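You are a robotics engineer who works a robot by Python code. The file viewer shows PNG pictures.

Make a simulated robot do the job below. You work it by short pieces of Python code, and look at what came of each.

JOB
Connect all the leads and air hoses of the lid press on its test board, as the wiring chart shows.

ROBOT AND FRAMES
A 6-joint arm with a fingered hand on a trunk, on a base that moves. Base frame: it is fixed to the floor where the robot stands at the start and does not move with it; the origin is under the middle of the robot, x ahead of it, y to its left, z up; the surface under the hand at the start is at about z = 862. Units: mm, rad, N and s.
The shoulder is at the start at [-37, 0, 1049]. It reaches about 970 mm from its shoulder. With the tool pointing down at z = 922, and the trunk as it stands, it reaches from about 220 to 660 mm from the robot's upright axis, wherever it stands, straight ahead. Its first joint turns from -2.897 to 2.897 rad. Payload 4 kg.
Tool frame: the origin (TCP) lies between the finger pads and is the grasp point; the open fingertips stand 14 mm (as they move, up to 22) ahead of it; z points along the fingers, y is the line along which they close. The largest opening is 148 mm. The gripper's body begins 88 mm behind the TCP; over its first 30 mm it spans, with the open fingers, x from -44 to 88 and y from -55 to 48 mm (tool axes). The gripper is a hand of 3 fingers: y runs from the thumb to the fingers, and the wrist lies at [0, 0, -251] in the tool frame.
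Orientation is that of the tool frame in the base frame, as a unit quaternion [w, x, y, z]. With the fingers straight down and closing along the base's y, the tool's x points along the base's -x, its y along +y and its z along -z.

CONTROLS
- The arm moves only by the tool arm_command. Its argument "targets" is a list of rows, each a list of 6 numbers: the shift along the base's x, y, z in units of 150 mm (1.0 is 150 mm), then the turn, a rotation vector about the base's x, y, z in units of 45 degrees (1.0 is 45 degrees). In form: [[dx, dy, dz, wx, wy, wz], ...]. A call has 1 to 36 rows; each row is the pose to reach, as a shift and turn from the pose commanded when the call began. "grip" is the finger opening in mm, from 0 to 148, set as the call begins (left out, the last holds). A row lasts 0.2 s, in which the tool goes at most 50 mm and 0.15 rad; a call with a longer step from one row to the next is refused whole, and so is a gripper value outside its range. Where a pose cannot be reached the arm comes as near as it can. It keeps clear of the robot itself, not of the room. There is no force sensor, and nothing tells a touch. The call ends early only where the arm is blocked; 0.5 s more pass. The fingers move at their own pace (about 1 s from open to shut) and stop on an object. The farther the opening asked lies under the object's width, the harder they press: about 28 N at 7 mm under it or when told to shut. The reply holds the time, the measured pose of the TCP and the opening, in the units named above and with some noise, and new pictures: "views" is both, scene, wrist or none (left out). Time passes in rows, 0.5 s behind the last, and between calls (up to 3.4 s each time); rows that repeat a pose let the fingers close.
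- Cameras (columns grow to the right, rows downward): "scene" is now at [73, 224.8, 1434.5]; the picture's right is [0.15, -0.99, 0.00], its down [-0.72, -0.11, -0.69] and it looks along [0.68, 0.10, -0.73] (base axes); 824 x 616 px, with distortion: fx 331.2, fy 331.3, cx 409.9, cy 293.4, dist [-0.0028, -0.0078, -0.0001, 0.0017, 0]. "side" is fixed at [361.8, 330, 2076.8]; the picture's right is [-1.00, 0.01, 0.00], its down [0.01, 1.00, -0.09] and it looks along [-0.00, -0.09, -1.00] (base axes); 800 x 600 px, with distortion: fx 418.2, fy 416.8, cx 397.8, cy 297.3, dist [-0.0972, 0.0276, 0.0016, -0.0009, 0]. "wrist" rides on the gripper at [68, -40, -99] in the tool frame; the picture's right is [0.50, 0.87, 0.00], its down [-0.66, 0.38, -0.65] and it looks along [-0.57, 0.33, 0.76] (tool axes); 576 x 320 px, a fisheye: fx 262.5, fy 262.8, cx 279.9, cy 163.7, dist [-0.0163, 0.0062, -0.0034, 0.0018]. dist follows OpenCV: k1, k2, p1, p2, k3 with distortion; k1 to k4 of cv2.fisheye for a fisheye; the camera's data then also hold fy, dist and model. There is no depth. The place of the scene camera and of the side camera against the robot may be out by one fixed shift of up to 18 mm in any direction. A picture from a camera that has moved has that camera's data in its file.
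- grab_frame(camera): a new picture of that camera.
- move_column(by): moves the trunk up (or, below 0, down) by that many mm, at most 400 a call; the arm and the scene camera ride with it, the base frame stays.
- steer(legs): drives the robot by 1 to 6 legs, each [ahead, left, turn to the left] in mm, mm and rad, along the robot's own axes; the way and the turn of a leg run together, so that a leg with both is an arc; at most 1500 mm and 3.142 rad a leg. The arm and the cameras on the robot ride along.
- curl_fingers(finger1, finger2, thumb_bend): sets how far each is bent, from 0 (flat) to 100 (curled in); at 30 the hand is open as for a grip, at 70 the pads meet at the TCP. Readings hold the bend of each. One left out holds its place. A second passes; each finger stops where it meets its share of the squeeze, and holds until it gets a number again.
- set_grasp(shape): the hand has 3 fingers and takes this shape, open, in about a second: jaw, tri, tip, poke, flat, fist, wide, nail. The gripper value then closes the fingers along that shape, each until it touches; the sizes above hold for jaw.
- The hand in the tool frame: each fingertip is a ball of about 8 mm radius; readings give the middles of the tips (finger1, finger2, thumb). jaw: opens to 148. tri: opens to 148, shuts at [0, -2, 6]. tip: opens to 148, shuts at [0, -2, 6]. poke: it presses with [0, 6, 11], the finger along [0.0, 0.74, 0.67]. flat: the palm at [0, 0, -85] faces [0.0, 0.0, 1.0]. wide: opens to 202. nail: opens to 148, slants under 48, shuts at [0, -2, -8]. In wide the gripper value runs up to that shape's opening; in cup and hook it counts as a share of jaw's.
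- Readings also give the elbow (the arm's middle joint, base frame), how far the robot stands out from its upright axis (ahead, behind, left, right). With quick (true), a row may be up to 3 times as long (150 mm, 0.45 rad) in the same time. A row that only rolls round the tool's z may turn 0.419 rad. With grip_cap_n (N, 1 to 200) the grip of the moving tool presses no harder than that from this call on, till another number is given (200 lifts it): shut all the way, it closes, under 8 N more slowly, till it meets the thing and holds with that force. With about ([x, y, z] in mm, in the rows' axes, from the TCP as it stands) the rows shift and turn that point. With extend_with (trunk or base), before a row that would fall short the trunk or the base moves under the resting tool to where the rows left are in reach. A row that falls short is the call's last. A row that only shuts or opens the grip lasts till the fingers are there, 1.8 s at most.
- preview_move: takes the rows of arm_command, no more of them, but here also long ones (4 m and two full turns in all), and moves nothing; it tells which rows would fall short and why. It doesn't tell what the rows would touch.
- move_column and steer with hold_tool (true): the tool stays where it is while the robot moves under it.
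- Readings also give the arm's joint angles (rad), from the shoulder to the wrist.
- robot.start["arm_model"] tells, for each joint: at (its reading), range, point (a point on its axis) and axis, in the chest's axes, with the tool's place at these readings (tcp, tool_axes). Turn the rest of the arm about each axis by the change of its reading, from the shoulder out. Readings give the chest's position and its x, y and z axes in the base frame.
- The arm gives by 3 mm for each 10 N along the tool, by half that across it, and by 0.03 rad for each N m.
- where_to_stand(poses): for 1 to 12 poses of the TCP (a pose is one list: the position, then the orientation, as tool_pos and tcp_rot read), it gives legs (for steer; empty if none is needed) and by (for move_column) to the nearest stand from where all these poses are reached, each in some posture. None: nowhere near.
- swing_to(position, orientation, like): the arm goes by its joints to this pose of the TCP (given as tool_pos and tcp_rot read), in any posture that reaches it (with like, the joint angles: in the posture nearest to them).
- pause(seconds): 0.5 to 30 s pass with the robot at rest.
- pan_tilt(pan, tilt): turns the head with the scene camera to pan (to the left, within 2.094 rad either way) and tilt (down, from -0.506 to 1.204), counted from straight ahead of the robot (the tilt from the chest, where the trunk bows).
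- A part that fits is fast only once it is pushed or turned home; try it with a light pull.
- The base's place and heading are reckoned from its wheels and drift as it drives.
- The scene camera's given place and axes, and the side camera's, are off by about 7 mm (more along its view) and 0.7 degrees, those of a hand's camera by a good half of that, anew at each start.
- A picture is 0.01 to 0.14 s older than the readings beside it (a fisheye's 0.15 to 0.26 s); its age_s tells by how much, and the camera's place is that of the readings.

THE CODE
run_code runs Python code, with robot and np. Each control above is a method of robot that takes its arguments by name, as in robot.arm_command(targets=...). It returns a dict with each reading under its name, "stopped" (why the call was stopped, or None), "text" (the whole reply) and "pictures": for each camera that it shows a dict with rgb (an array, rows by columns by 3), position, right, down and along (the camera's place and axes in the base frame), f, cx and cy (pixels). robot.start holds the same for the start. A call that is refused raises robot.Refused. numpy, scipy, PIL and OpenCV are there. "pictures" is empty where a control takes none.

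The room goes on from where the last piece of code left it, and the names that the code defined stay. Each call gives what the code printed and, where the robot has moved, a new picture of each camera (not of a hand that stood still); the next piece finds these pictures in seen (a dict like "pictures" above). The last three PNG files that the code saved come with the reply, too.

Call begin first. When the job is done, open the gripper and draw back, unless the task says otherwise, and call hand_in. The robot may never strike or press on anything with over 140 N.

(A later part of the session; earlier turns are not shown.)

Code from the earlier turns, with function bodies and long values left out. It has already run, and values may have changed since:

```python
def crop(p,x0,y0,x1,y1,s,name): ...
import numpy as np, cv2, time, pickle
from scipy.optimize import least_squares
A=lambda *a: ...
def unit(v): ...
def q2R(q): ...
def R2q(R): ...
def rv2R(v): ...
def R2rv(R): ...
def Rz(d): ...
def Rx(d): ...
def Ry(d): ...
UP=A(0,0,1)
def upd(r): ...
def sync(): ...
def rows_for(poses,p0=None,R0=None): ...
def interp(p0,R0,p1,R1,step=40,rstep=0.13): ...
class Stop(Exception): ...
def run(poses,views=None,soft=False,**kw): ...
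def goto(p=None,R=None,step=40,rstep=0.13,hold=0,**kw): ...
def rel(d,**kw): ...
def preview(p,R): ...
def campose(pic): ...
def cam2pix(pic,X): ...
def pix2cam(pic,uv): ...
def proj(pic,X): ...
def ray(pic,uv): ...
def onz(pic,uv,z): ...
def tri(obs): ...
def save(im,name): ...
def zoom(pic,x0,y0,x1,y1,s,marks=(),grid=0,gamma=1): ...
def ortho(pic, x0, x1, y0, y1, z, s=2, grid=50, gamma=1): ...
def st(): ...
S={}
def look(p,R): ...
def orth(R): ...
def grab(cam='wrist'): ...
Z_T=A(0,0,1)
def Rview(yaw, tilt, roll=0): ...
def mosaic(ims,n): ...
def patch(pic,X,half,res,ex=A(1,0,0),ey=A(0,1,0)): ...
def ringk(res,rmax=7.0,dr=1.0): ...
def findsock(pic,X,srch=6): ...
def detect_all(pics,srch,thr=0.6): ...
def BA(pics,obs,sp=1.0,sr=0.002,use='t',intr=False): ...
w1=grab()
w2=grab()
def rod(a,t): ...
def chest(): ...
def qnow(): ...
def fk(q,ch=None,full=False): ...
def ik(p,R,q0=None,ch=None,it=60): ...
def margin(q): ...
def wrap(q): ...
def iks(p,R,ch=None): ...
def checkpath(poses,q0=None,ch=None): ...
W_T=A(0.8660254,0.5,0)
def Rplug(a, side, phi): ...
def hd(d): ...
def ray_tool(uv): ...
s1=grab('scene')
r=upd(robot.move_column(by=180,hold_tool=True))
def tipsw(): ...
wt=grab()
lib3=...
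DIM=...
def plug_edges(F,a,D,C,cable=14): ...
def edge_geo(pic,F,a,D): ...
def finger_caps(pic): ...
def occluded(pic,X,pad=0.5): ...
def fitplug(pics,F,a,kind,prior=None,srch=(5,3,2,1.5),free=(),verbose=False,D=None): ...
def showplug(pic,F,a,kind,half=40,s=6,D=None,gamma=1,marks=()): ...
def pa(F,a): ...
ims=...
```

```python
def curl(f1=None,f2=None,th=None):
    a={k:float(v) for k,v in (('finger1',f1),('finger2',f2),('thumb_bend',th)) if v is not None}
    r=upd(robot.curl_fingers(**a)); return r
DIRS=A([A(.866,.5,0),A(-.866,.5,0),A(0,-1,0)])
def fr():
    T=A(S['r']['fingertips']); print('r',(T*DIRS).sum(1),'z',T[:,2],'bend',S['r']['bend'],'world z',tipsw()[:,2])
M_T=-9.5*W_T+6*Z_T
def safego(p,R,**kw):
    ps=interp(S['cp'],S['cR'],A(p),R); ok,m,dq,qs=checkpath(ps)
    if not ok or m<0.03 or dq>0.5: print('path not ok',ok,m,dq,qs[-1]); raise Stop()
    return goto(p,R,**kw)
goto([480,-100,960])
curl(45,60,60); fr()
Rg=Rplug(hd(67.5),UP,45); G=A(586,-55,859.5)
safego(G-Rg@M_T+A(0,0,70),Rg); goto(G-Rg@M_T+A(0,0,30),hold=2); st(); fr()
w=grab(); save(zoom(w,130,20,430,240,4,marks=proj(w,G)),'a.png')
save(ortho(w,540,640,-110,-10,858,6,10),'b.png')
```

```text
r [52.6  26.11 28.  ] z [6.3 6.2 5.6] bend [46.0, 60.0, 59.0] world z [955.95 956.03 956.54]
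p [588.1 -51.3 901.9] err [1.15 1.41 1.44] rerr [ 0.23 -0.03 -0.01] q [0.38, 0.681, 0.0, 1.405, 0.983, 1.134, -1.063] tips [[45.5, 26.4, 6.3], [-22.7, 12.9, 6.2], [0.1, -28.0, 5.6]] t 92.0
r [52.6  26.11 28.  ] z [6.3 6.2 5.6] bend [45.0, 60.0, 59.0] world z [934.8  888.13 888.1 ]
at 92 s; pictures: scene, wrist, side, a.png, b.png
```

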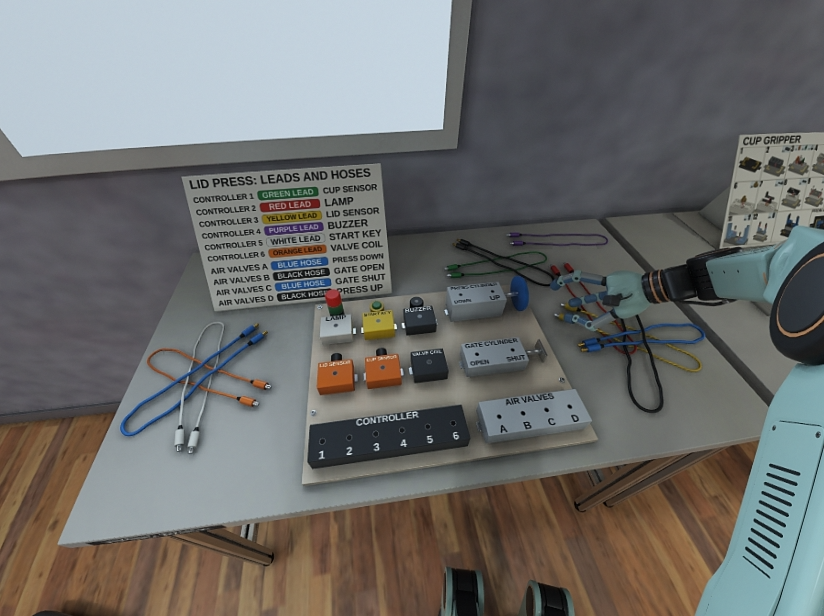

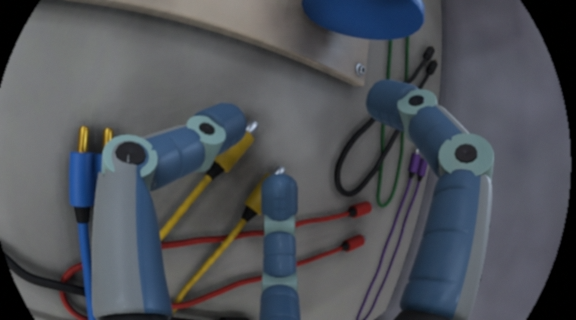

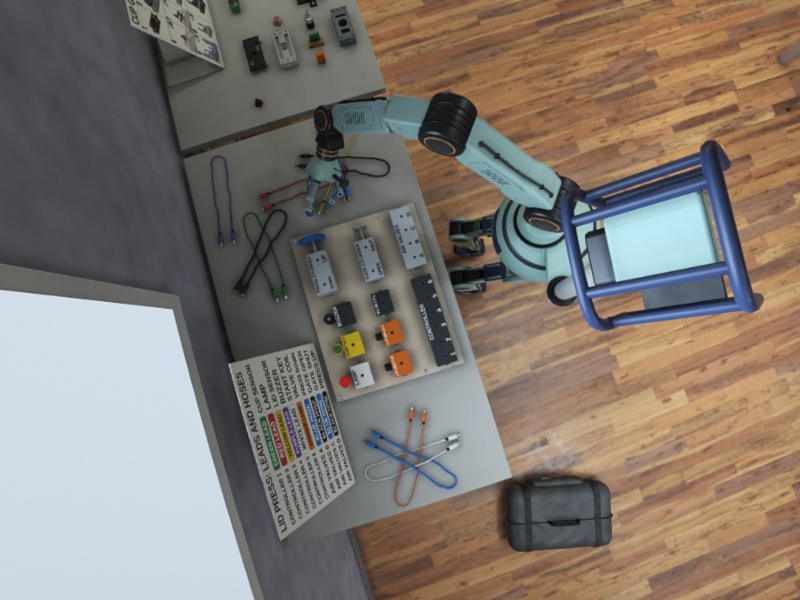

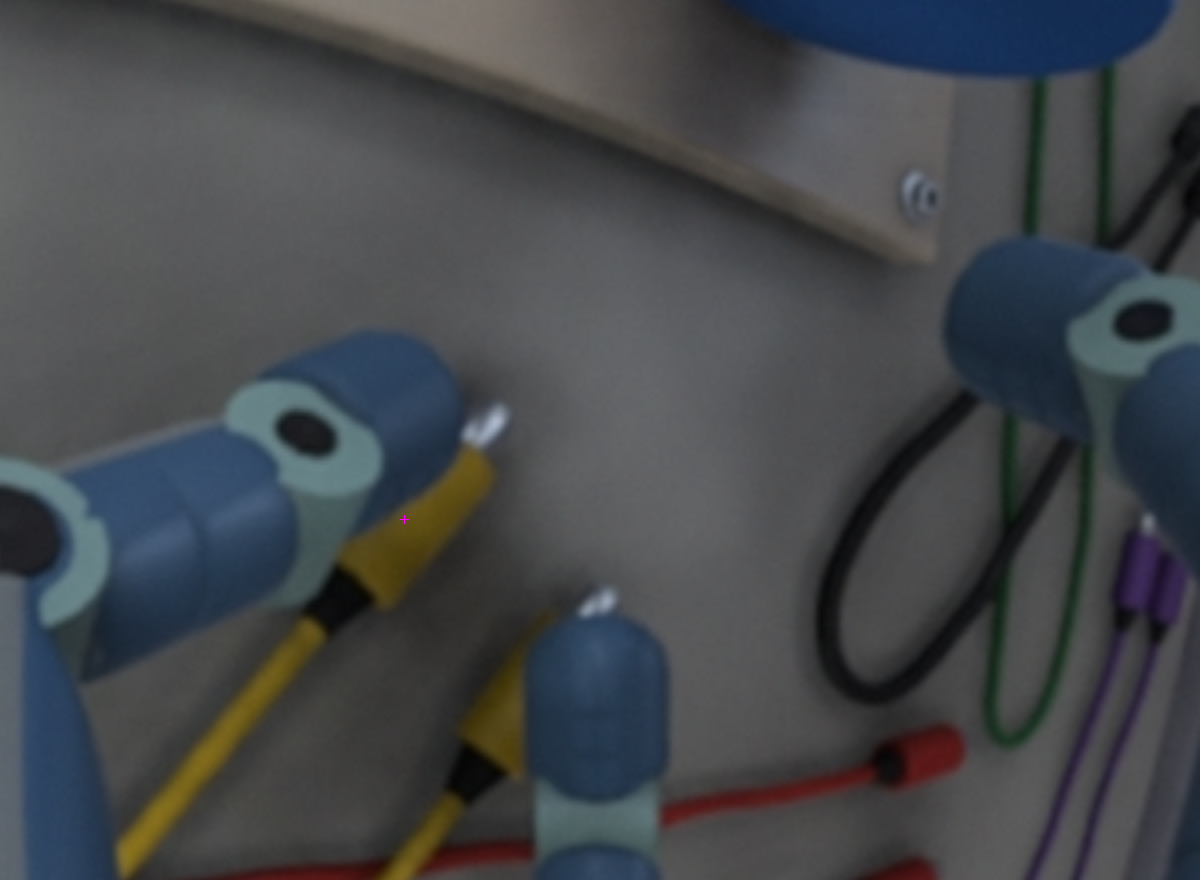

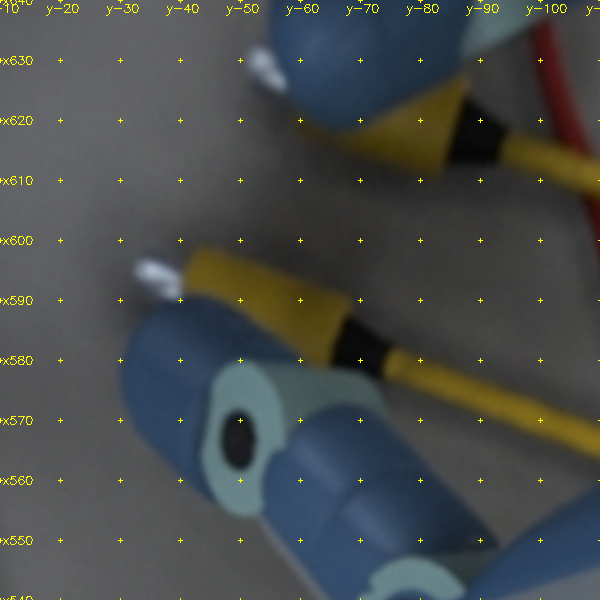

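```python
G=A(587.3,-55,859.5)
goto(G-Rg@M_T+A(0,0,10),step=15); goto(G-Rg@M_T+A(0,0,1),step=5,hold=1); fr()
ims=[]
def Z(w): return zoom(w,170,50,390,230,3)
w=grab(); ims.append(Z(w))
curl(None,63,63); goto(G-Rg@M_T+A(0,0,-1.5),step=5); fr(); w=grab(); ims.append(Z(w))
curl(None,70,70); fr(); w=grab(); ims.append(Z(w))
rel([0,0,25],step=8,hold=2); fr(); w=grab(); ims.append(Z(w))
save(mosaic(ims,2),'a.png')
s=grab('scene'); c=proj(s,G)[0]; save(zoom(s,c[0]-70,c[1]-60,c[0]+90,c[1]+50,6),'b.png')
```

```text
r [52.6  25.42 28.  ] z [6.3 6.9 5.6] bend [45.0, 60.0, 59.0] world z [911.05 865.65 864.34]
r [52.6  21.05 20.5 ] z [6.3 5.7 4.8] bend [45.0, 63.0, 63.0] world z [903.35 859.38 860.26]
r [52.6  13.72 10.9 ] z [ 6.3 10.4  6.3] bend [45.0, 65.0, 68.0] world z [903.95 860.8  862.52]
r [52.6   3.79 10.1 ] z [6.3 6.4 6.3] bend [45.0, 71.0, 70.0] world z [928.35 890.34 887.75]
at 99 s; pictures: scene, wrist, side, a.png, b.png
```

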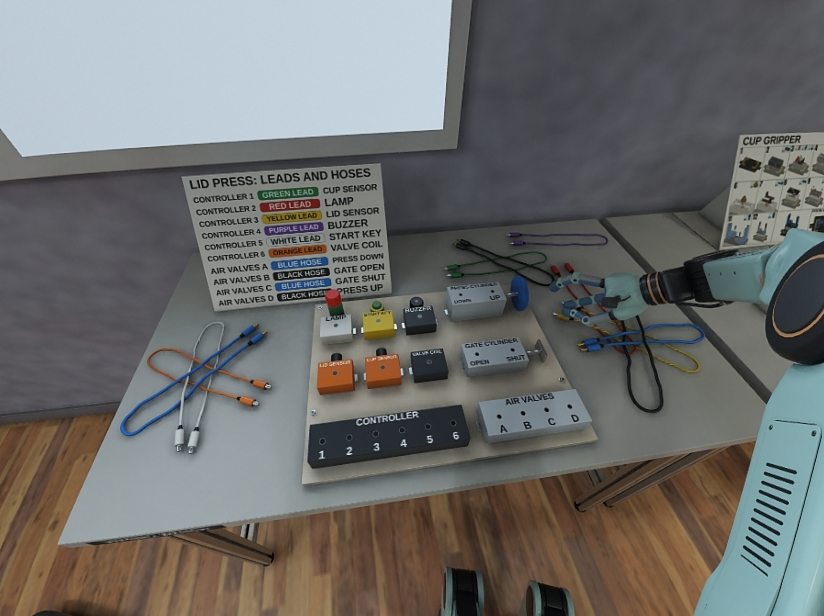

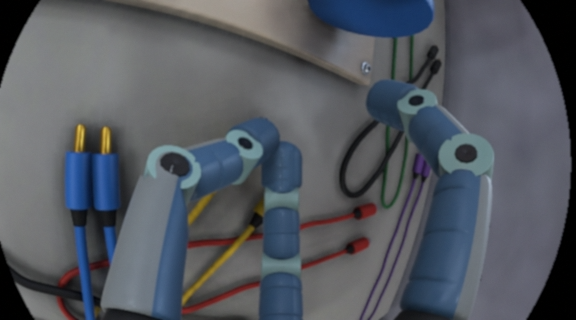

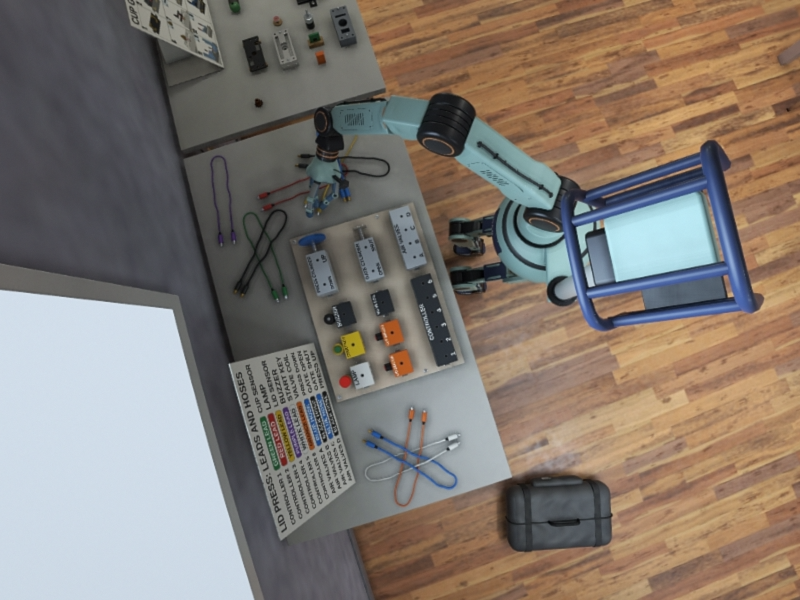

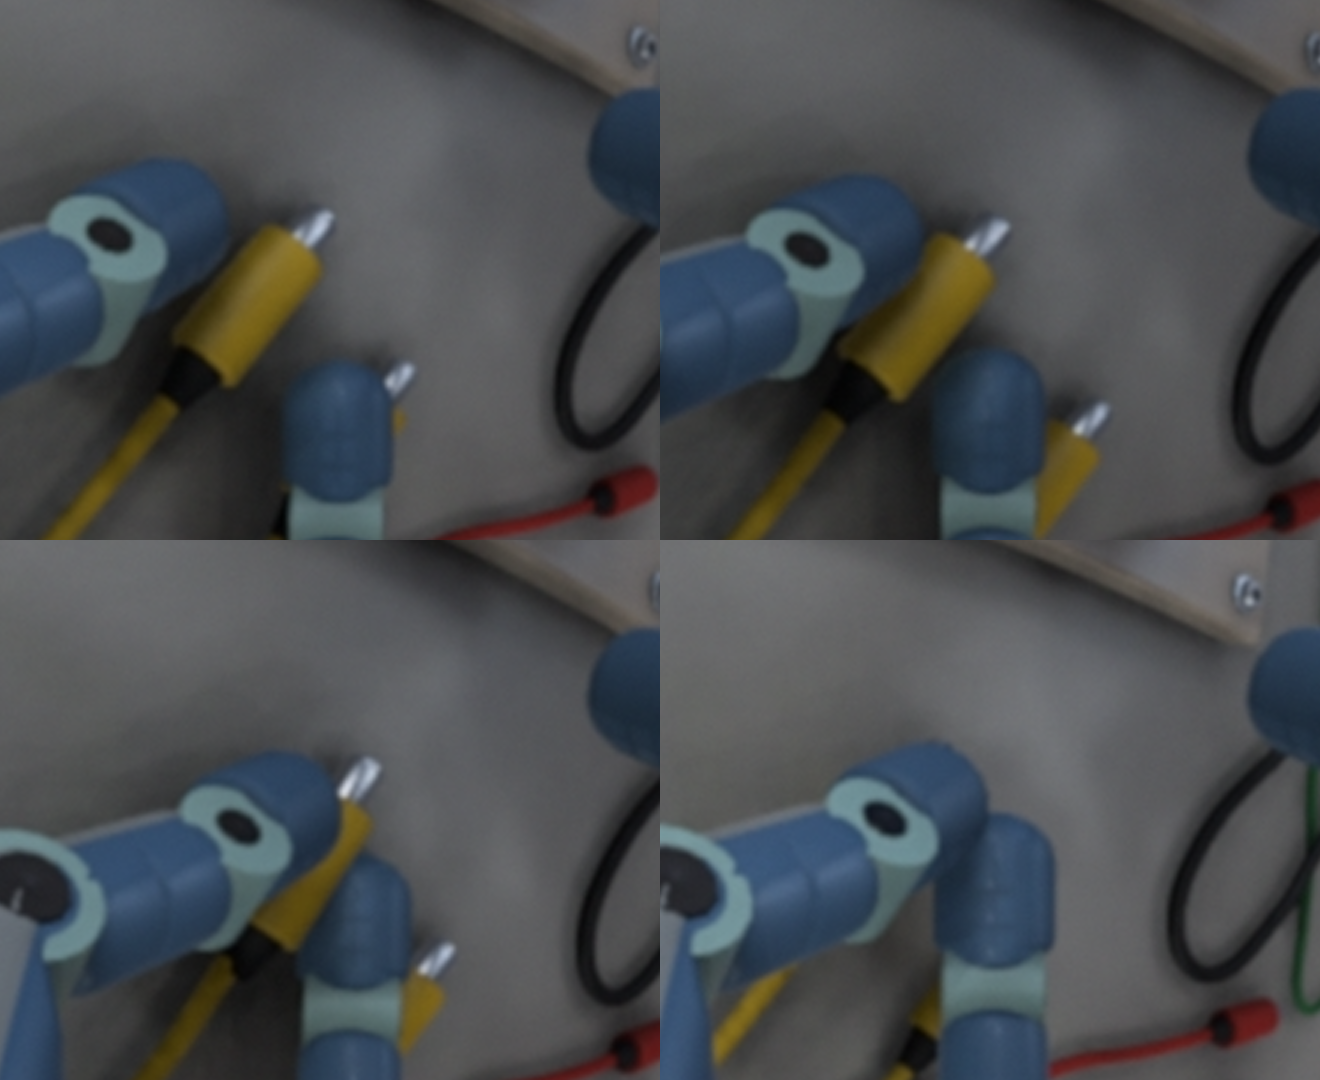

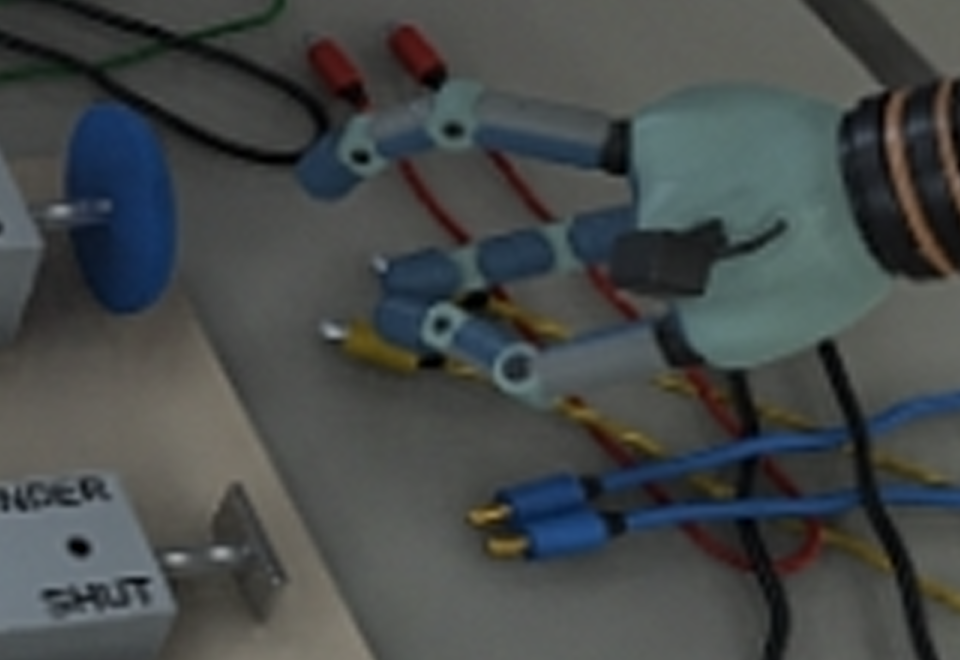

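```python
curl(45,52,52); rel([0,0,10],hold=2)
wa=grab(); rel([0,0,30],hold=2); wb=grab()
save(np.hstack([ortho(w,540,640,-110,-10,858,6,10) for w in (wa,wb)]),'b.png')
save(np.hstack([zoom(w,150,60,370,260,3,grid=20) for w in (wa,wb)]),'a.png')
```

```text
at 101 s; pictures: scene, wrist, side, b.png, a.png
```

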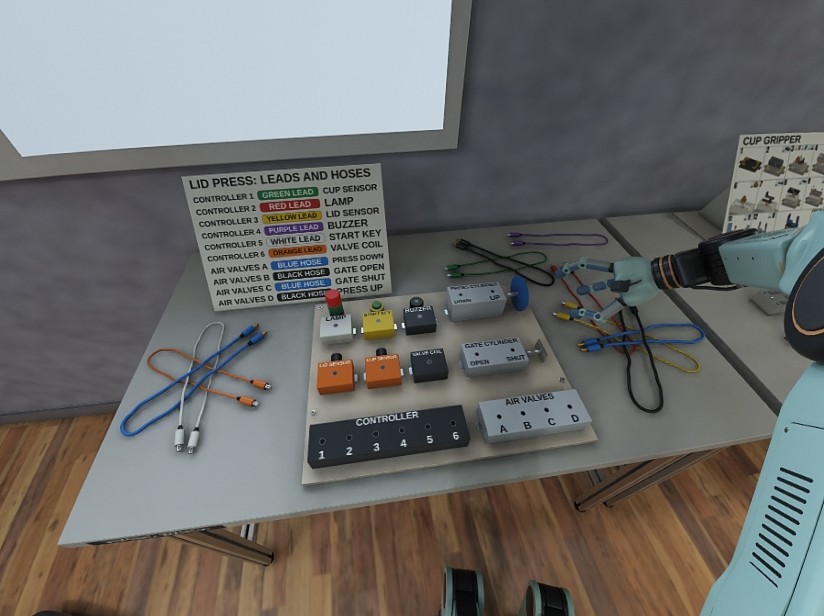

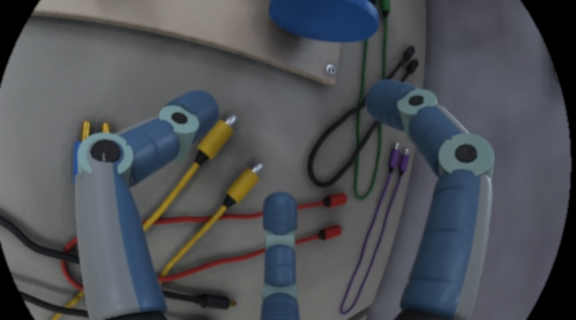

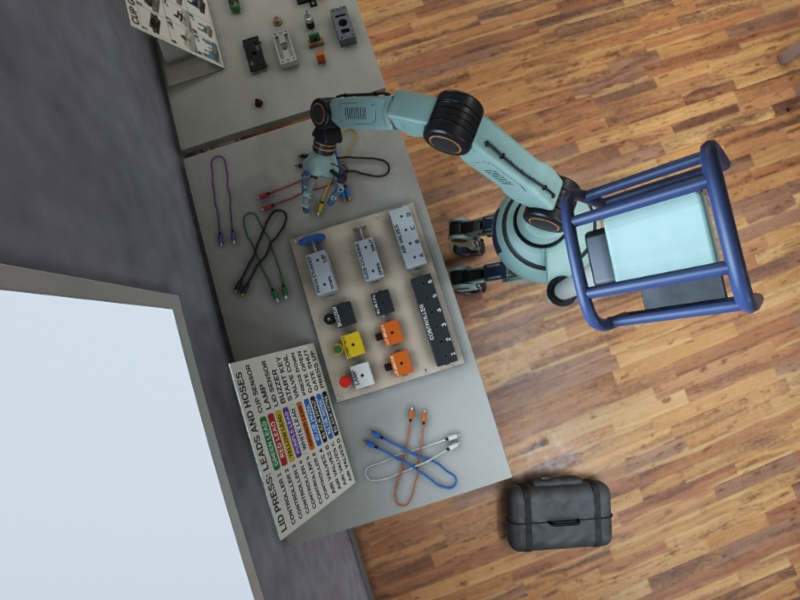

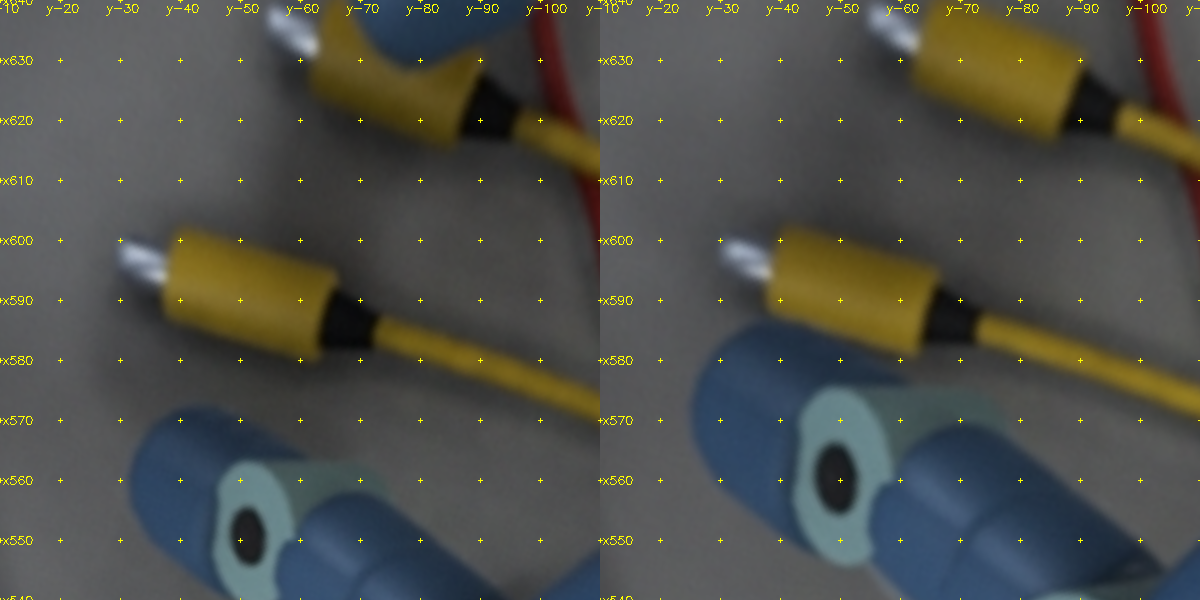

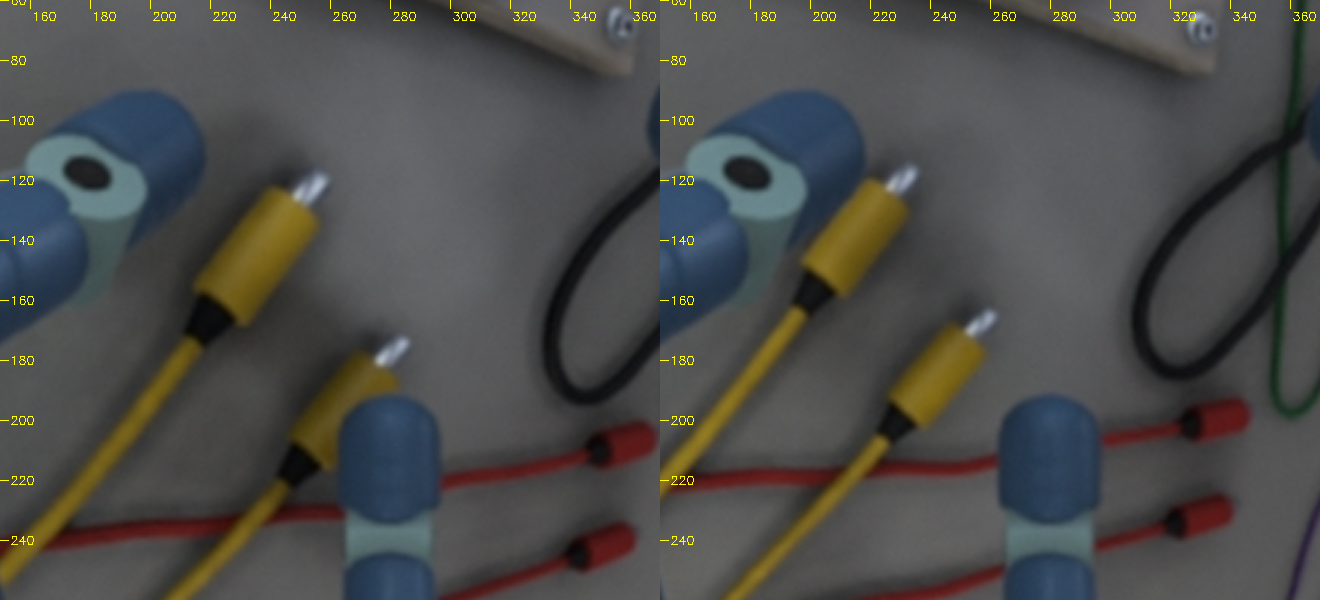

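```python
Rg=Rplug(hd(73),UP,45); G=A(591.3,-51.7,859.5)-A(1,1,1)-1.5*hd(73)
def rcurl(c): return 8+(70-c)*1.85
def pinchpos(G,R,c,W=W_T): return G-R@(-rcurl(c)/2*W+6*Z_T)
curl(45,61,61)
goto(pinchpos(G,Rg,61)+A(0,0,15),Rg,step=20); goto(pinchpos(G,Rg,61),step=5,hold=1); fr(); st()
def Z(w): return zoom(w,200,70,340,220,3)
ims=[Z(grab())]
for c in (63,64,65,66):
    curl(None,c,c); goto(pinchpos(G,Rg,c)-A(0,0,0.5),step=5); fr(); ims.append(Z(grab()))
rel([0,0,5],step=3,hold=1); fr(); ims.append(Z(grab()))
save(mosaic(ims,3),'a.png')
```

```text
r [52.6 22.7 24.3] z [6.3 5.6 6.3] bend [45.0, 62.0, 61.0] world z [908.6  863.86 862.68]
p [591.6 -49.3 875.9] err [0.43 0.56 4.44] rerr [-0.15 -0.3  -0.22] q [0.368, 0.766, 0.0, 1.314, 0.946, 1.178, -1.107] tips [[45.5, 26.4, 6.3], [-19.8, 11.1, 5.6], [-0.1, -24.3, 6.3]] t 104.6
r [52.6  20.04 20.6 ] z [6.3 6.6 5.9] bend [45.0, 63.0, 63.0] world z [904.07 859.21 859.88]
r [52.6  19.54 18.7 ] z [6.3 5.9 6.3] bend [45.0, 64.0, 64.0] world z [903.67 859.8  859.75]
r [52.6  17.61 17.2 ] z [6.3 4.7 6.3] bend [45.0, 65.0, 65.0] world z [902.37 860.08 858.85]
r [52.6 13.8 18.2] z [6.3 5.  5.3] bend [45.0, 68.0, 63.0] world z [902.   860.43 859.11]
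r [52.6 13.8 18.2] z [6.3 5.  5.3] bend [45.0, 68.0, 63.0] world z [906.97 865.33 863.99]
at 112 s; pictures: scene, wrist, side, a.png
```

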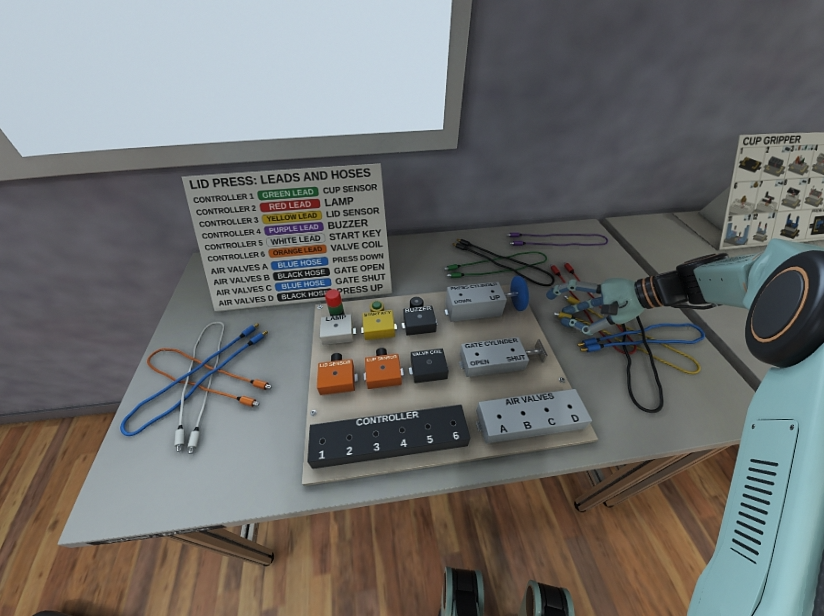

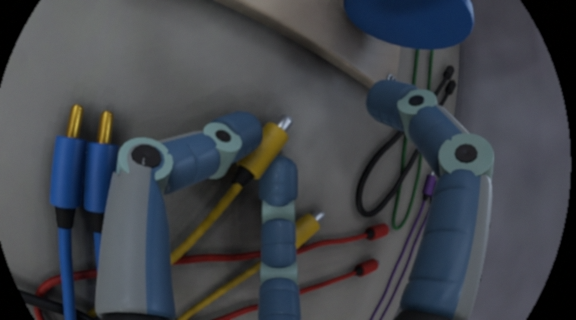

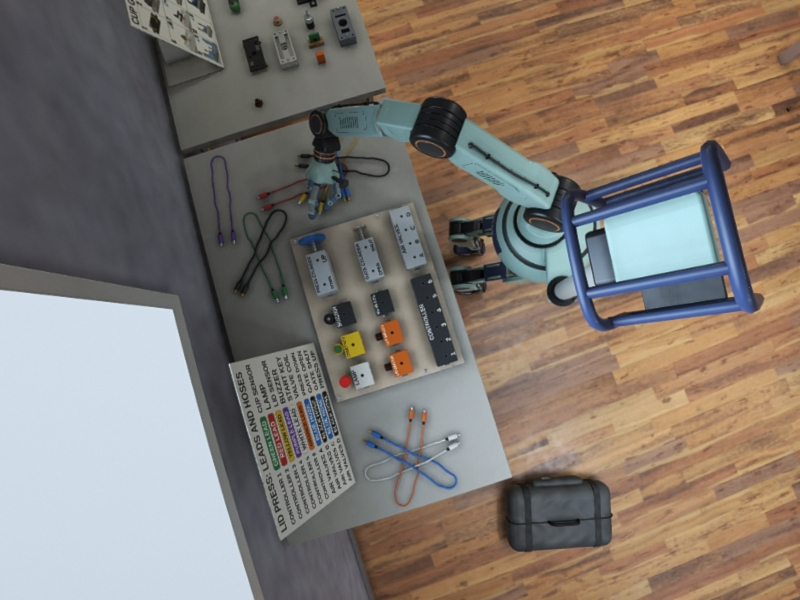

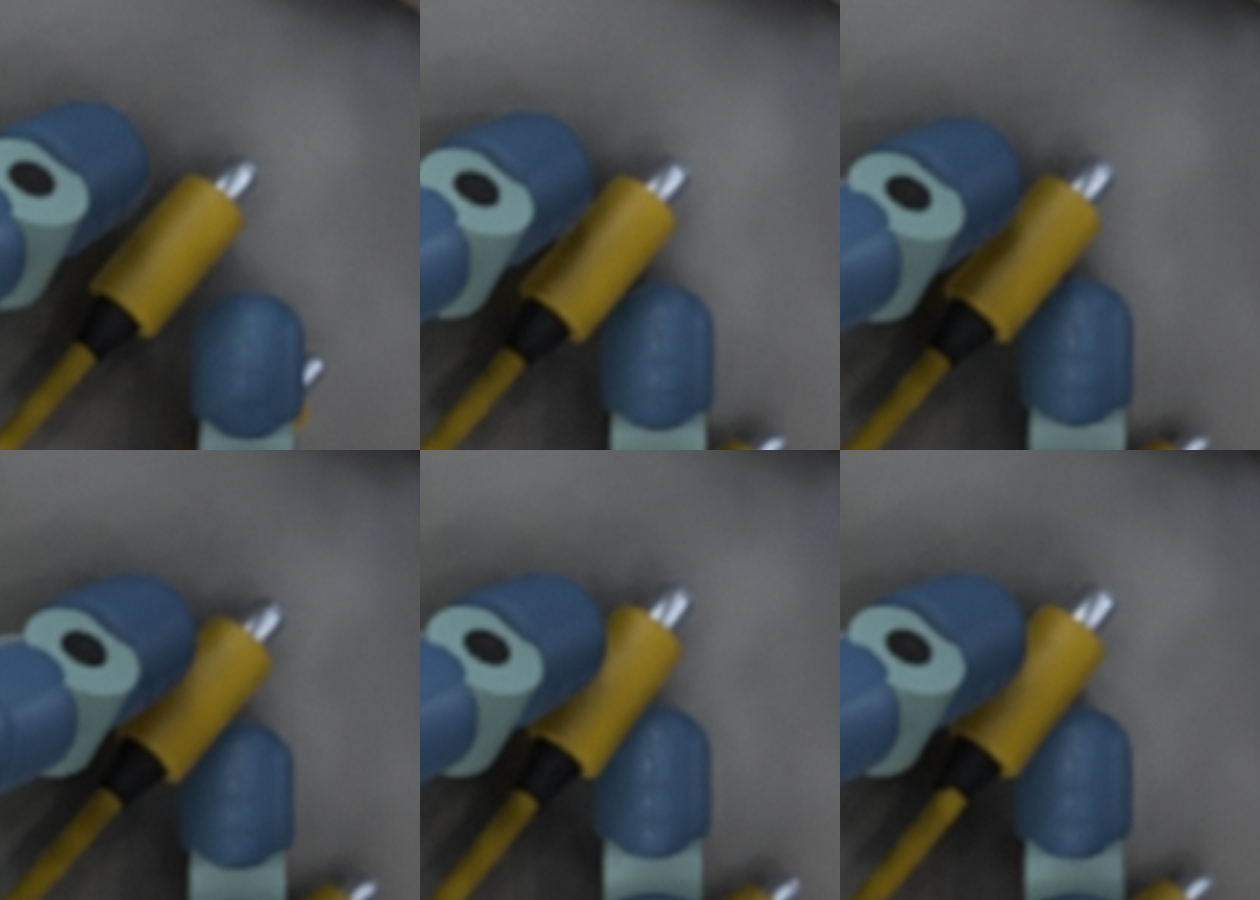

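```python
ims=[]
for i in range(3):
    rel([0,0,10],step=5,hold=1); fr(); ims.append(Z(grab()))
for i in range(3):
    upd(robot.pause(seconds=3)); fr(); ims.append(Z(grab()))
save(mosaic(ims,3),'a.png')
s=grab('scene'); c=proj(s,S['p'])[0]; save(zoom(s,c[0]-60,c[1]-50,c[0]+100,c[1]+60,6),'b.png')
```

```text
r [52.6 13.8 18.2] z [6.3 5.  5.3] bend [45.0, 68.0, 63.0] world z [917.2  875.5  874.23]
r [52.6 13.8 18.2] z [6.3 5.  5.3] bend [45.0, 68.0, 63.0] world z [926.14 884.55 883.17]
r [52.6 13.8 18.2] z [6.3 5.  5.3] bend [45.0, 68.0, 63.0] world z [936.84 895.25 893.87]
r [52.6 13.8 18.2] z [6.3 5.  5.3] bend [45.0, 68.0, 63.0] world z [936.64 895.05 893.67]
r [52.6 13.8 18.2] z [6.3 5.  5.3] bend [45.0, 68.0, 63.0] world z [936.74 895.15 893.77]
r [52.6 13.8 18.2] z [6.3 5.  5.3] bend [45.0, 68.0, 63.0] world z [936.74 895.15 893.77]
at 124 s; pictures: scene, wrist, side, a.png, b.png
```

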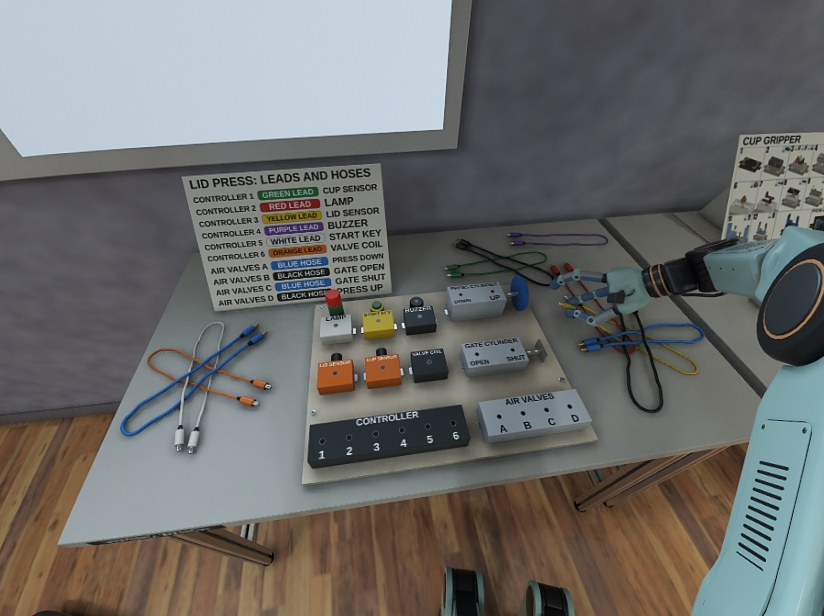

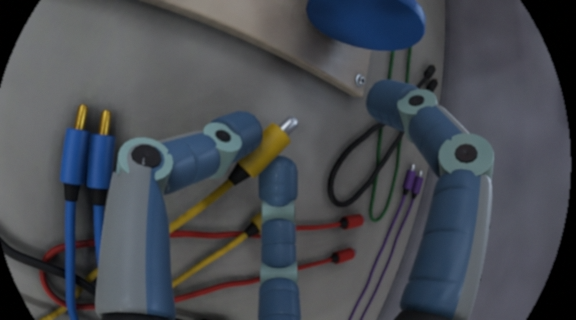

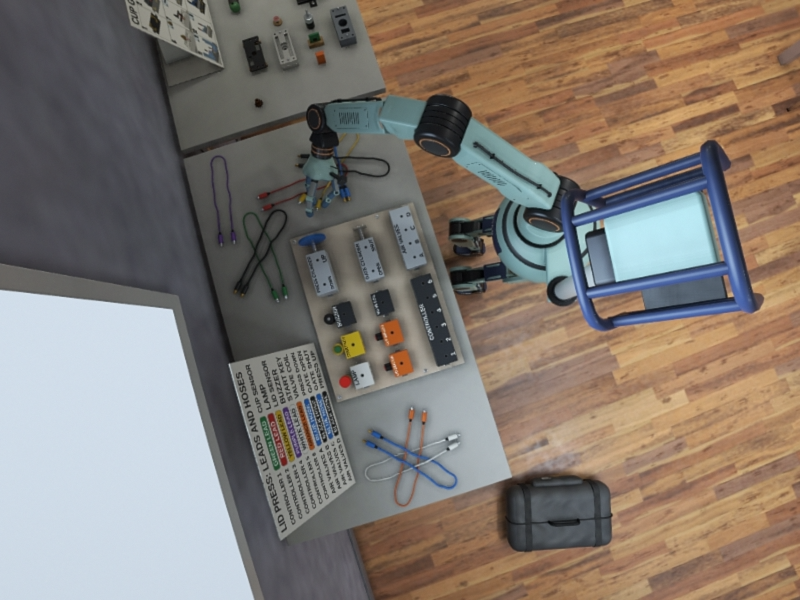

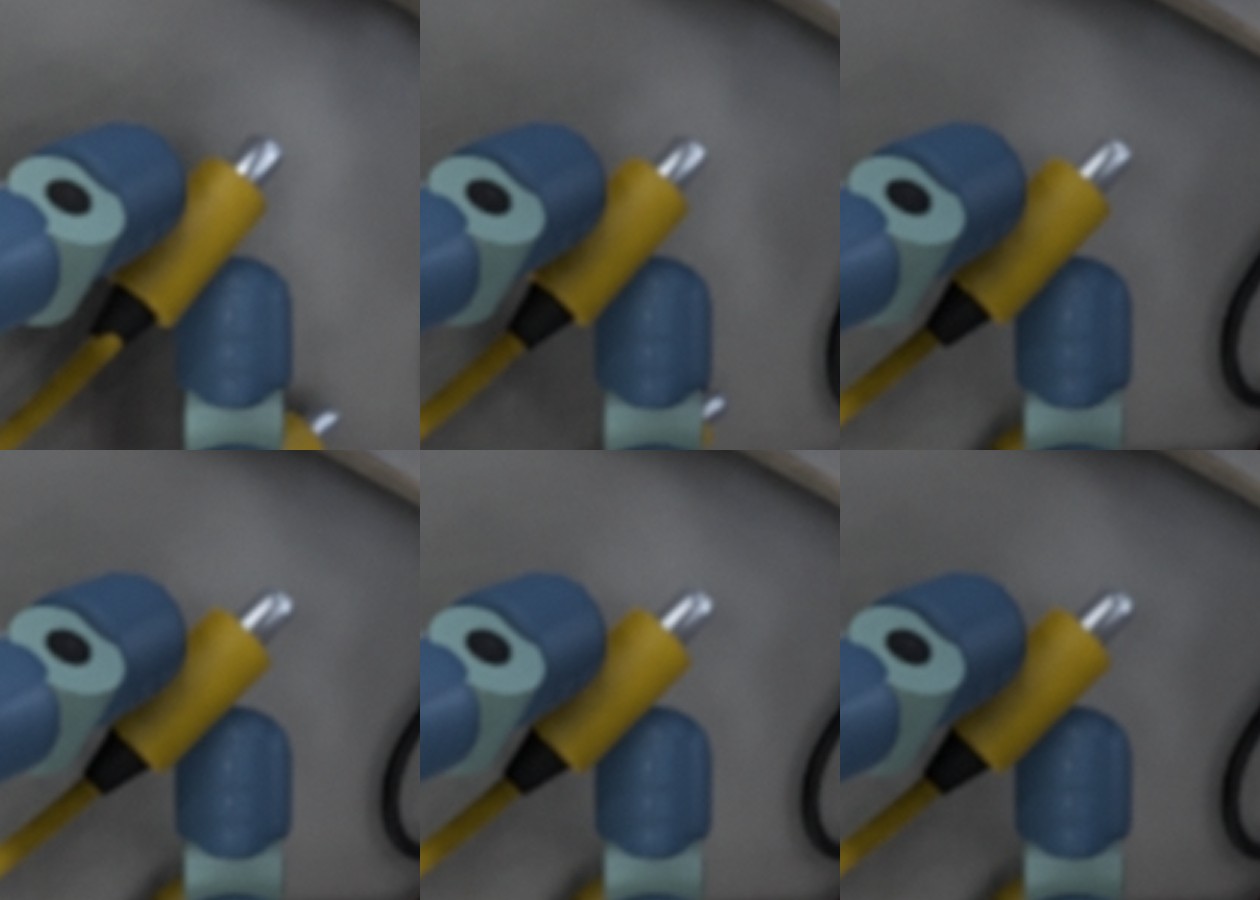

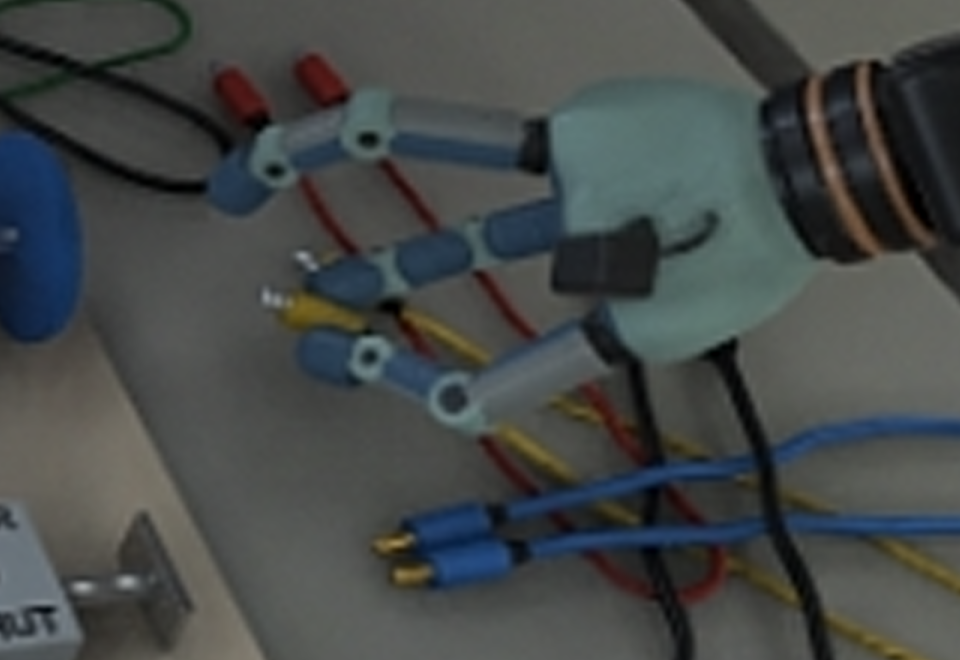

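```python
goto(pinchpos(G,Rg,66)+A(0,0,0.5),step=8,hold=1)
curl(55,61,61); goto(pinchpos(G,Rg,61)+A(0,0,20),step=8)
Rg=Rplug(hd(73),UP,36)
goto(pinchpos(G,Rg,61)+A(0,0,16),Rg,hold=2); st()
w=grab(); save(ortho(w,540,640,-110,-10,858,6,10),'b.png')
```

```text
p [590.6 -52.2 889.4] err [ 0.04 -0.35  1.4 ] rerr [ 0.24 -0.15 -0.18] q [0.414, 0.803, 0.0, 1.302, 1.077, 1.295, -1.192] tips [[32.0, 17.6, 5.2], [-21.1, 11.3, 6.9], [-0.2, -24.3, 6.0]] t 129.1
at 129 s; pictures: scene, wrist, side, b.png
```

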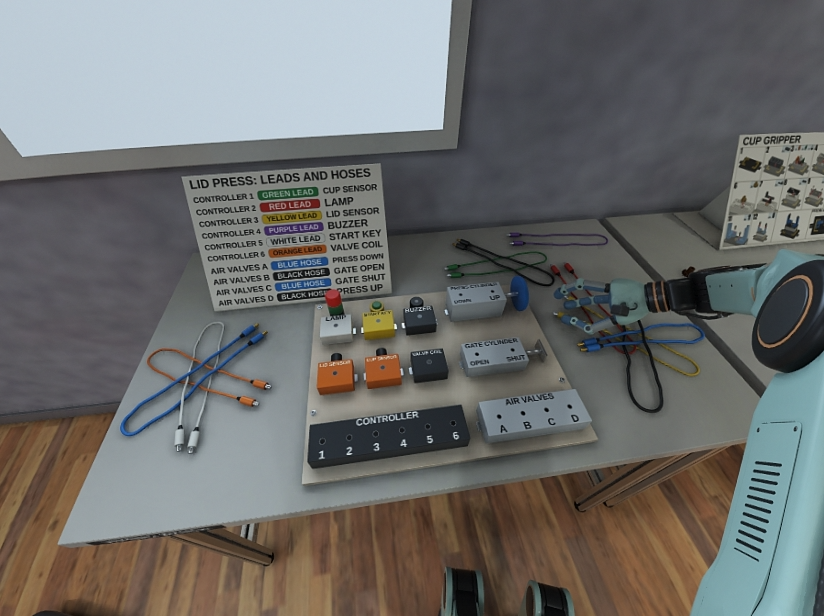

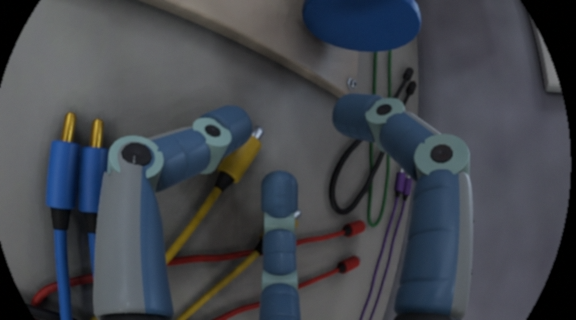

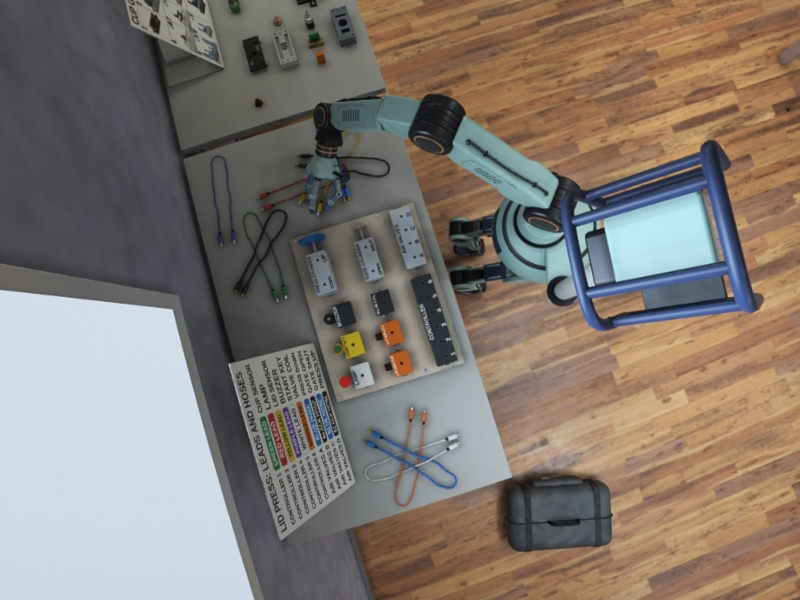

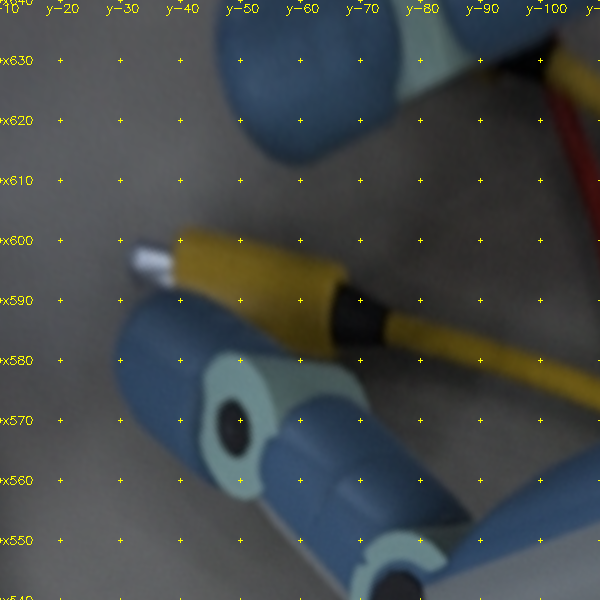

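```python
Rg=Rplug(hd(76),UP,36); G=A(589.8,-58.4,858.5)-A(0.5,0.3,0)
curl(None,62,62)
goto(pinchpos(G,Rg,62)+A(0,0,8),Rg,step=10); goto(pinchpos(G,Rg,62),step=5,hold=1); fr(); st()
ims=[]
for c in (64,65,66):
    curl(None,c,c); goto(pinchpos(G,Rg,c)-A(0,0,0.5),step=5); fr()
ims.append(Z(grab()))
for c in (66,68,69,70):
    curl(c); fr(); ims.append(Z(grab()))
rel([0,0,30],step=6,hold=1); fr(); ims.append(Z(grab()))
save(mosaic(ims,3),'a.png')
s=grab('scene'); c=proj(s,S['p'])[0]; save(zoom(s,c[0]-60,c[1]-50,c[0]+100,c[1]+60,6),'b.png')
```

```text
r [36.51 23.32 22.  ] z [5.2 5.  6.4] bend [55.0, 62.0, 63.0] world z [897.75 859.11 858.59]
p [589.4 -56.3 871.2] err [-0.35  0.61 -0.05] rerr [ 0.13 -0.08  0.13] q [0.417, 0.864, 0.0, 1.23, 1.042, 1.339, -1.21] tips [[32.0, 17.6, 5.2], [-20.0, 12.0, 5.0], [0.1, -22.0, 6.4]] t 131.9
r [36.51 20.   19.  ] z [5.2 6.3 5.4] bend [55.0, 64.0, 64.0] world z [896.65 858.49 859.08]
r [36.51 16.95 21.4 ] z [5.2 5.7 3.1] bend [55.0, 65.0, 60.0] world z [896.35 860.28 859.37]
r [36.51 17.8  13.5 ] z [5.2 6.4 4.8] bend [55.0, 64.0, 66.0] world z [895.54 859.68 860.31]
r [17.14 16.24 14.4 ] z [5.7 5.9 5.5] bend [65.0, 66.0, 67.0] world z [879.69 859.31 859.89]
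r [12.12 16.24 14.4 ] z [6.1 5.9 5.5] bend [68.0, 66.0, 67.0] world z [875.38 859.31 859.89]
r [ 9.22 16.24 14.4 ] z [6.5 5.9 5.5] bend [69.0, 66.0, 67.0] world z [872.79 859.31 859.89]
r [ 8.64 16.24 14.4 ] z [6.3 5.9 5.5] bend [70.0, 66.0, 67.0] world z [872.44 859.31 859.89]
r [ 8.64 16.22 14.4 ] z [6.3 6.4 5.5] bend [70.0, 65.0, 67.0] world z [901.52 886.81 889.01]
at 144 s; pictures: scene, wrist, side, a.png, b.png
```

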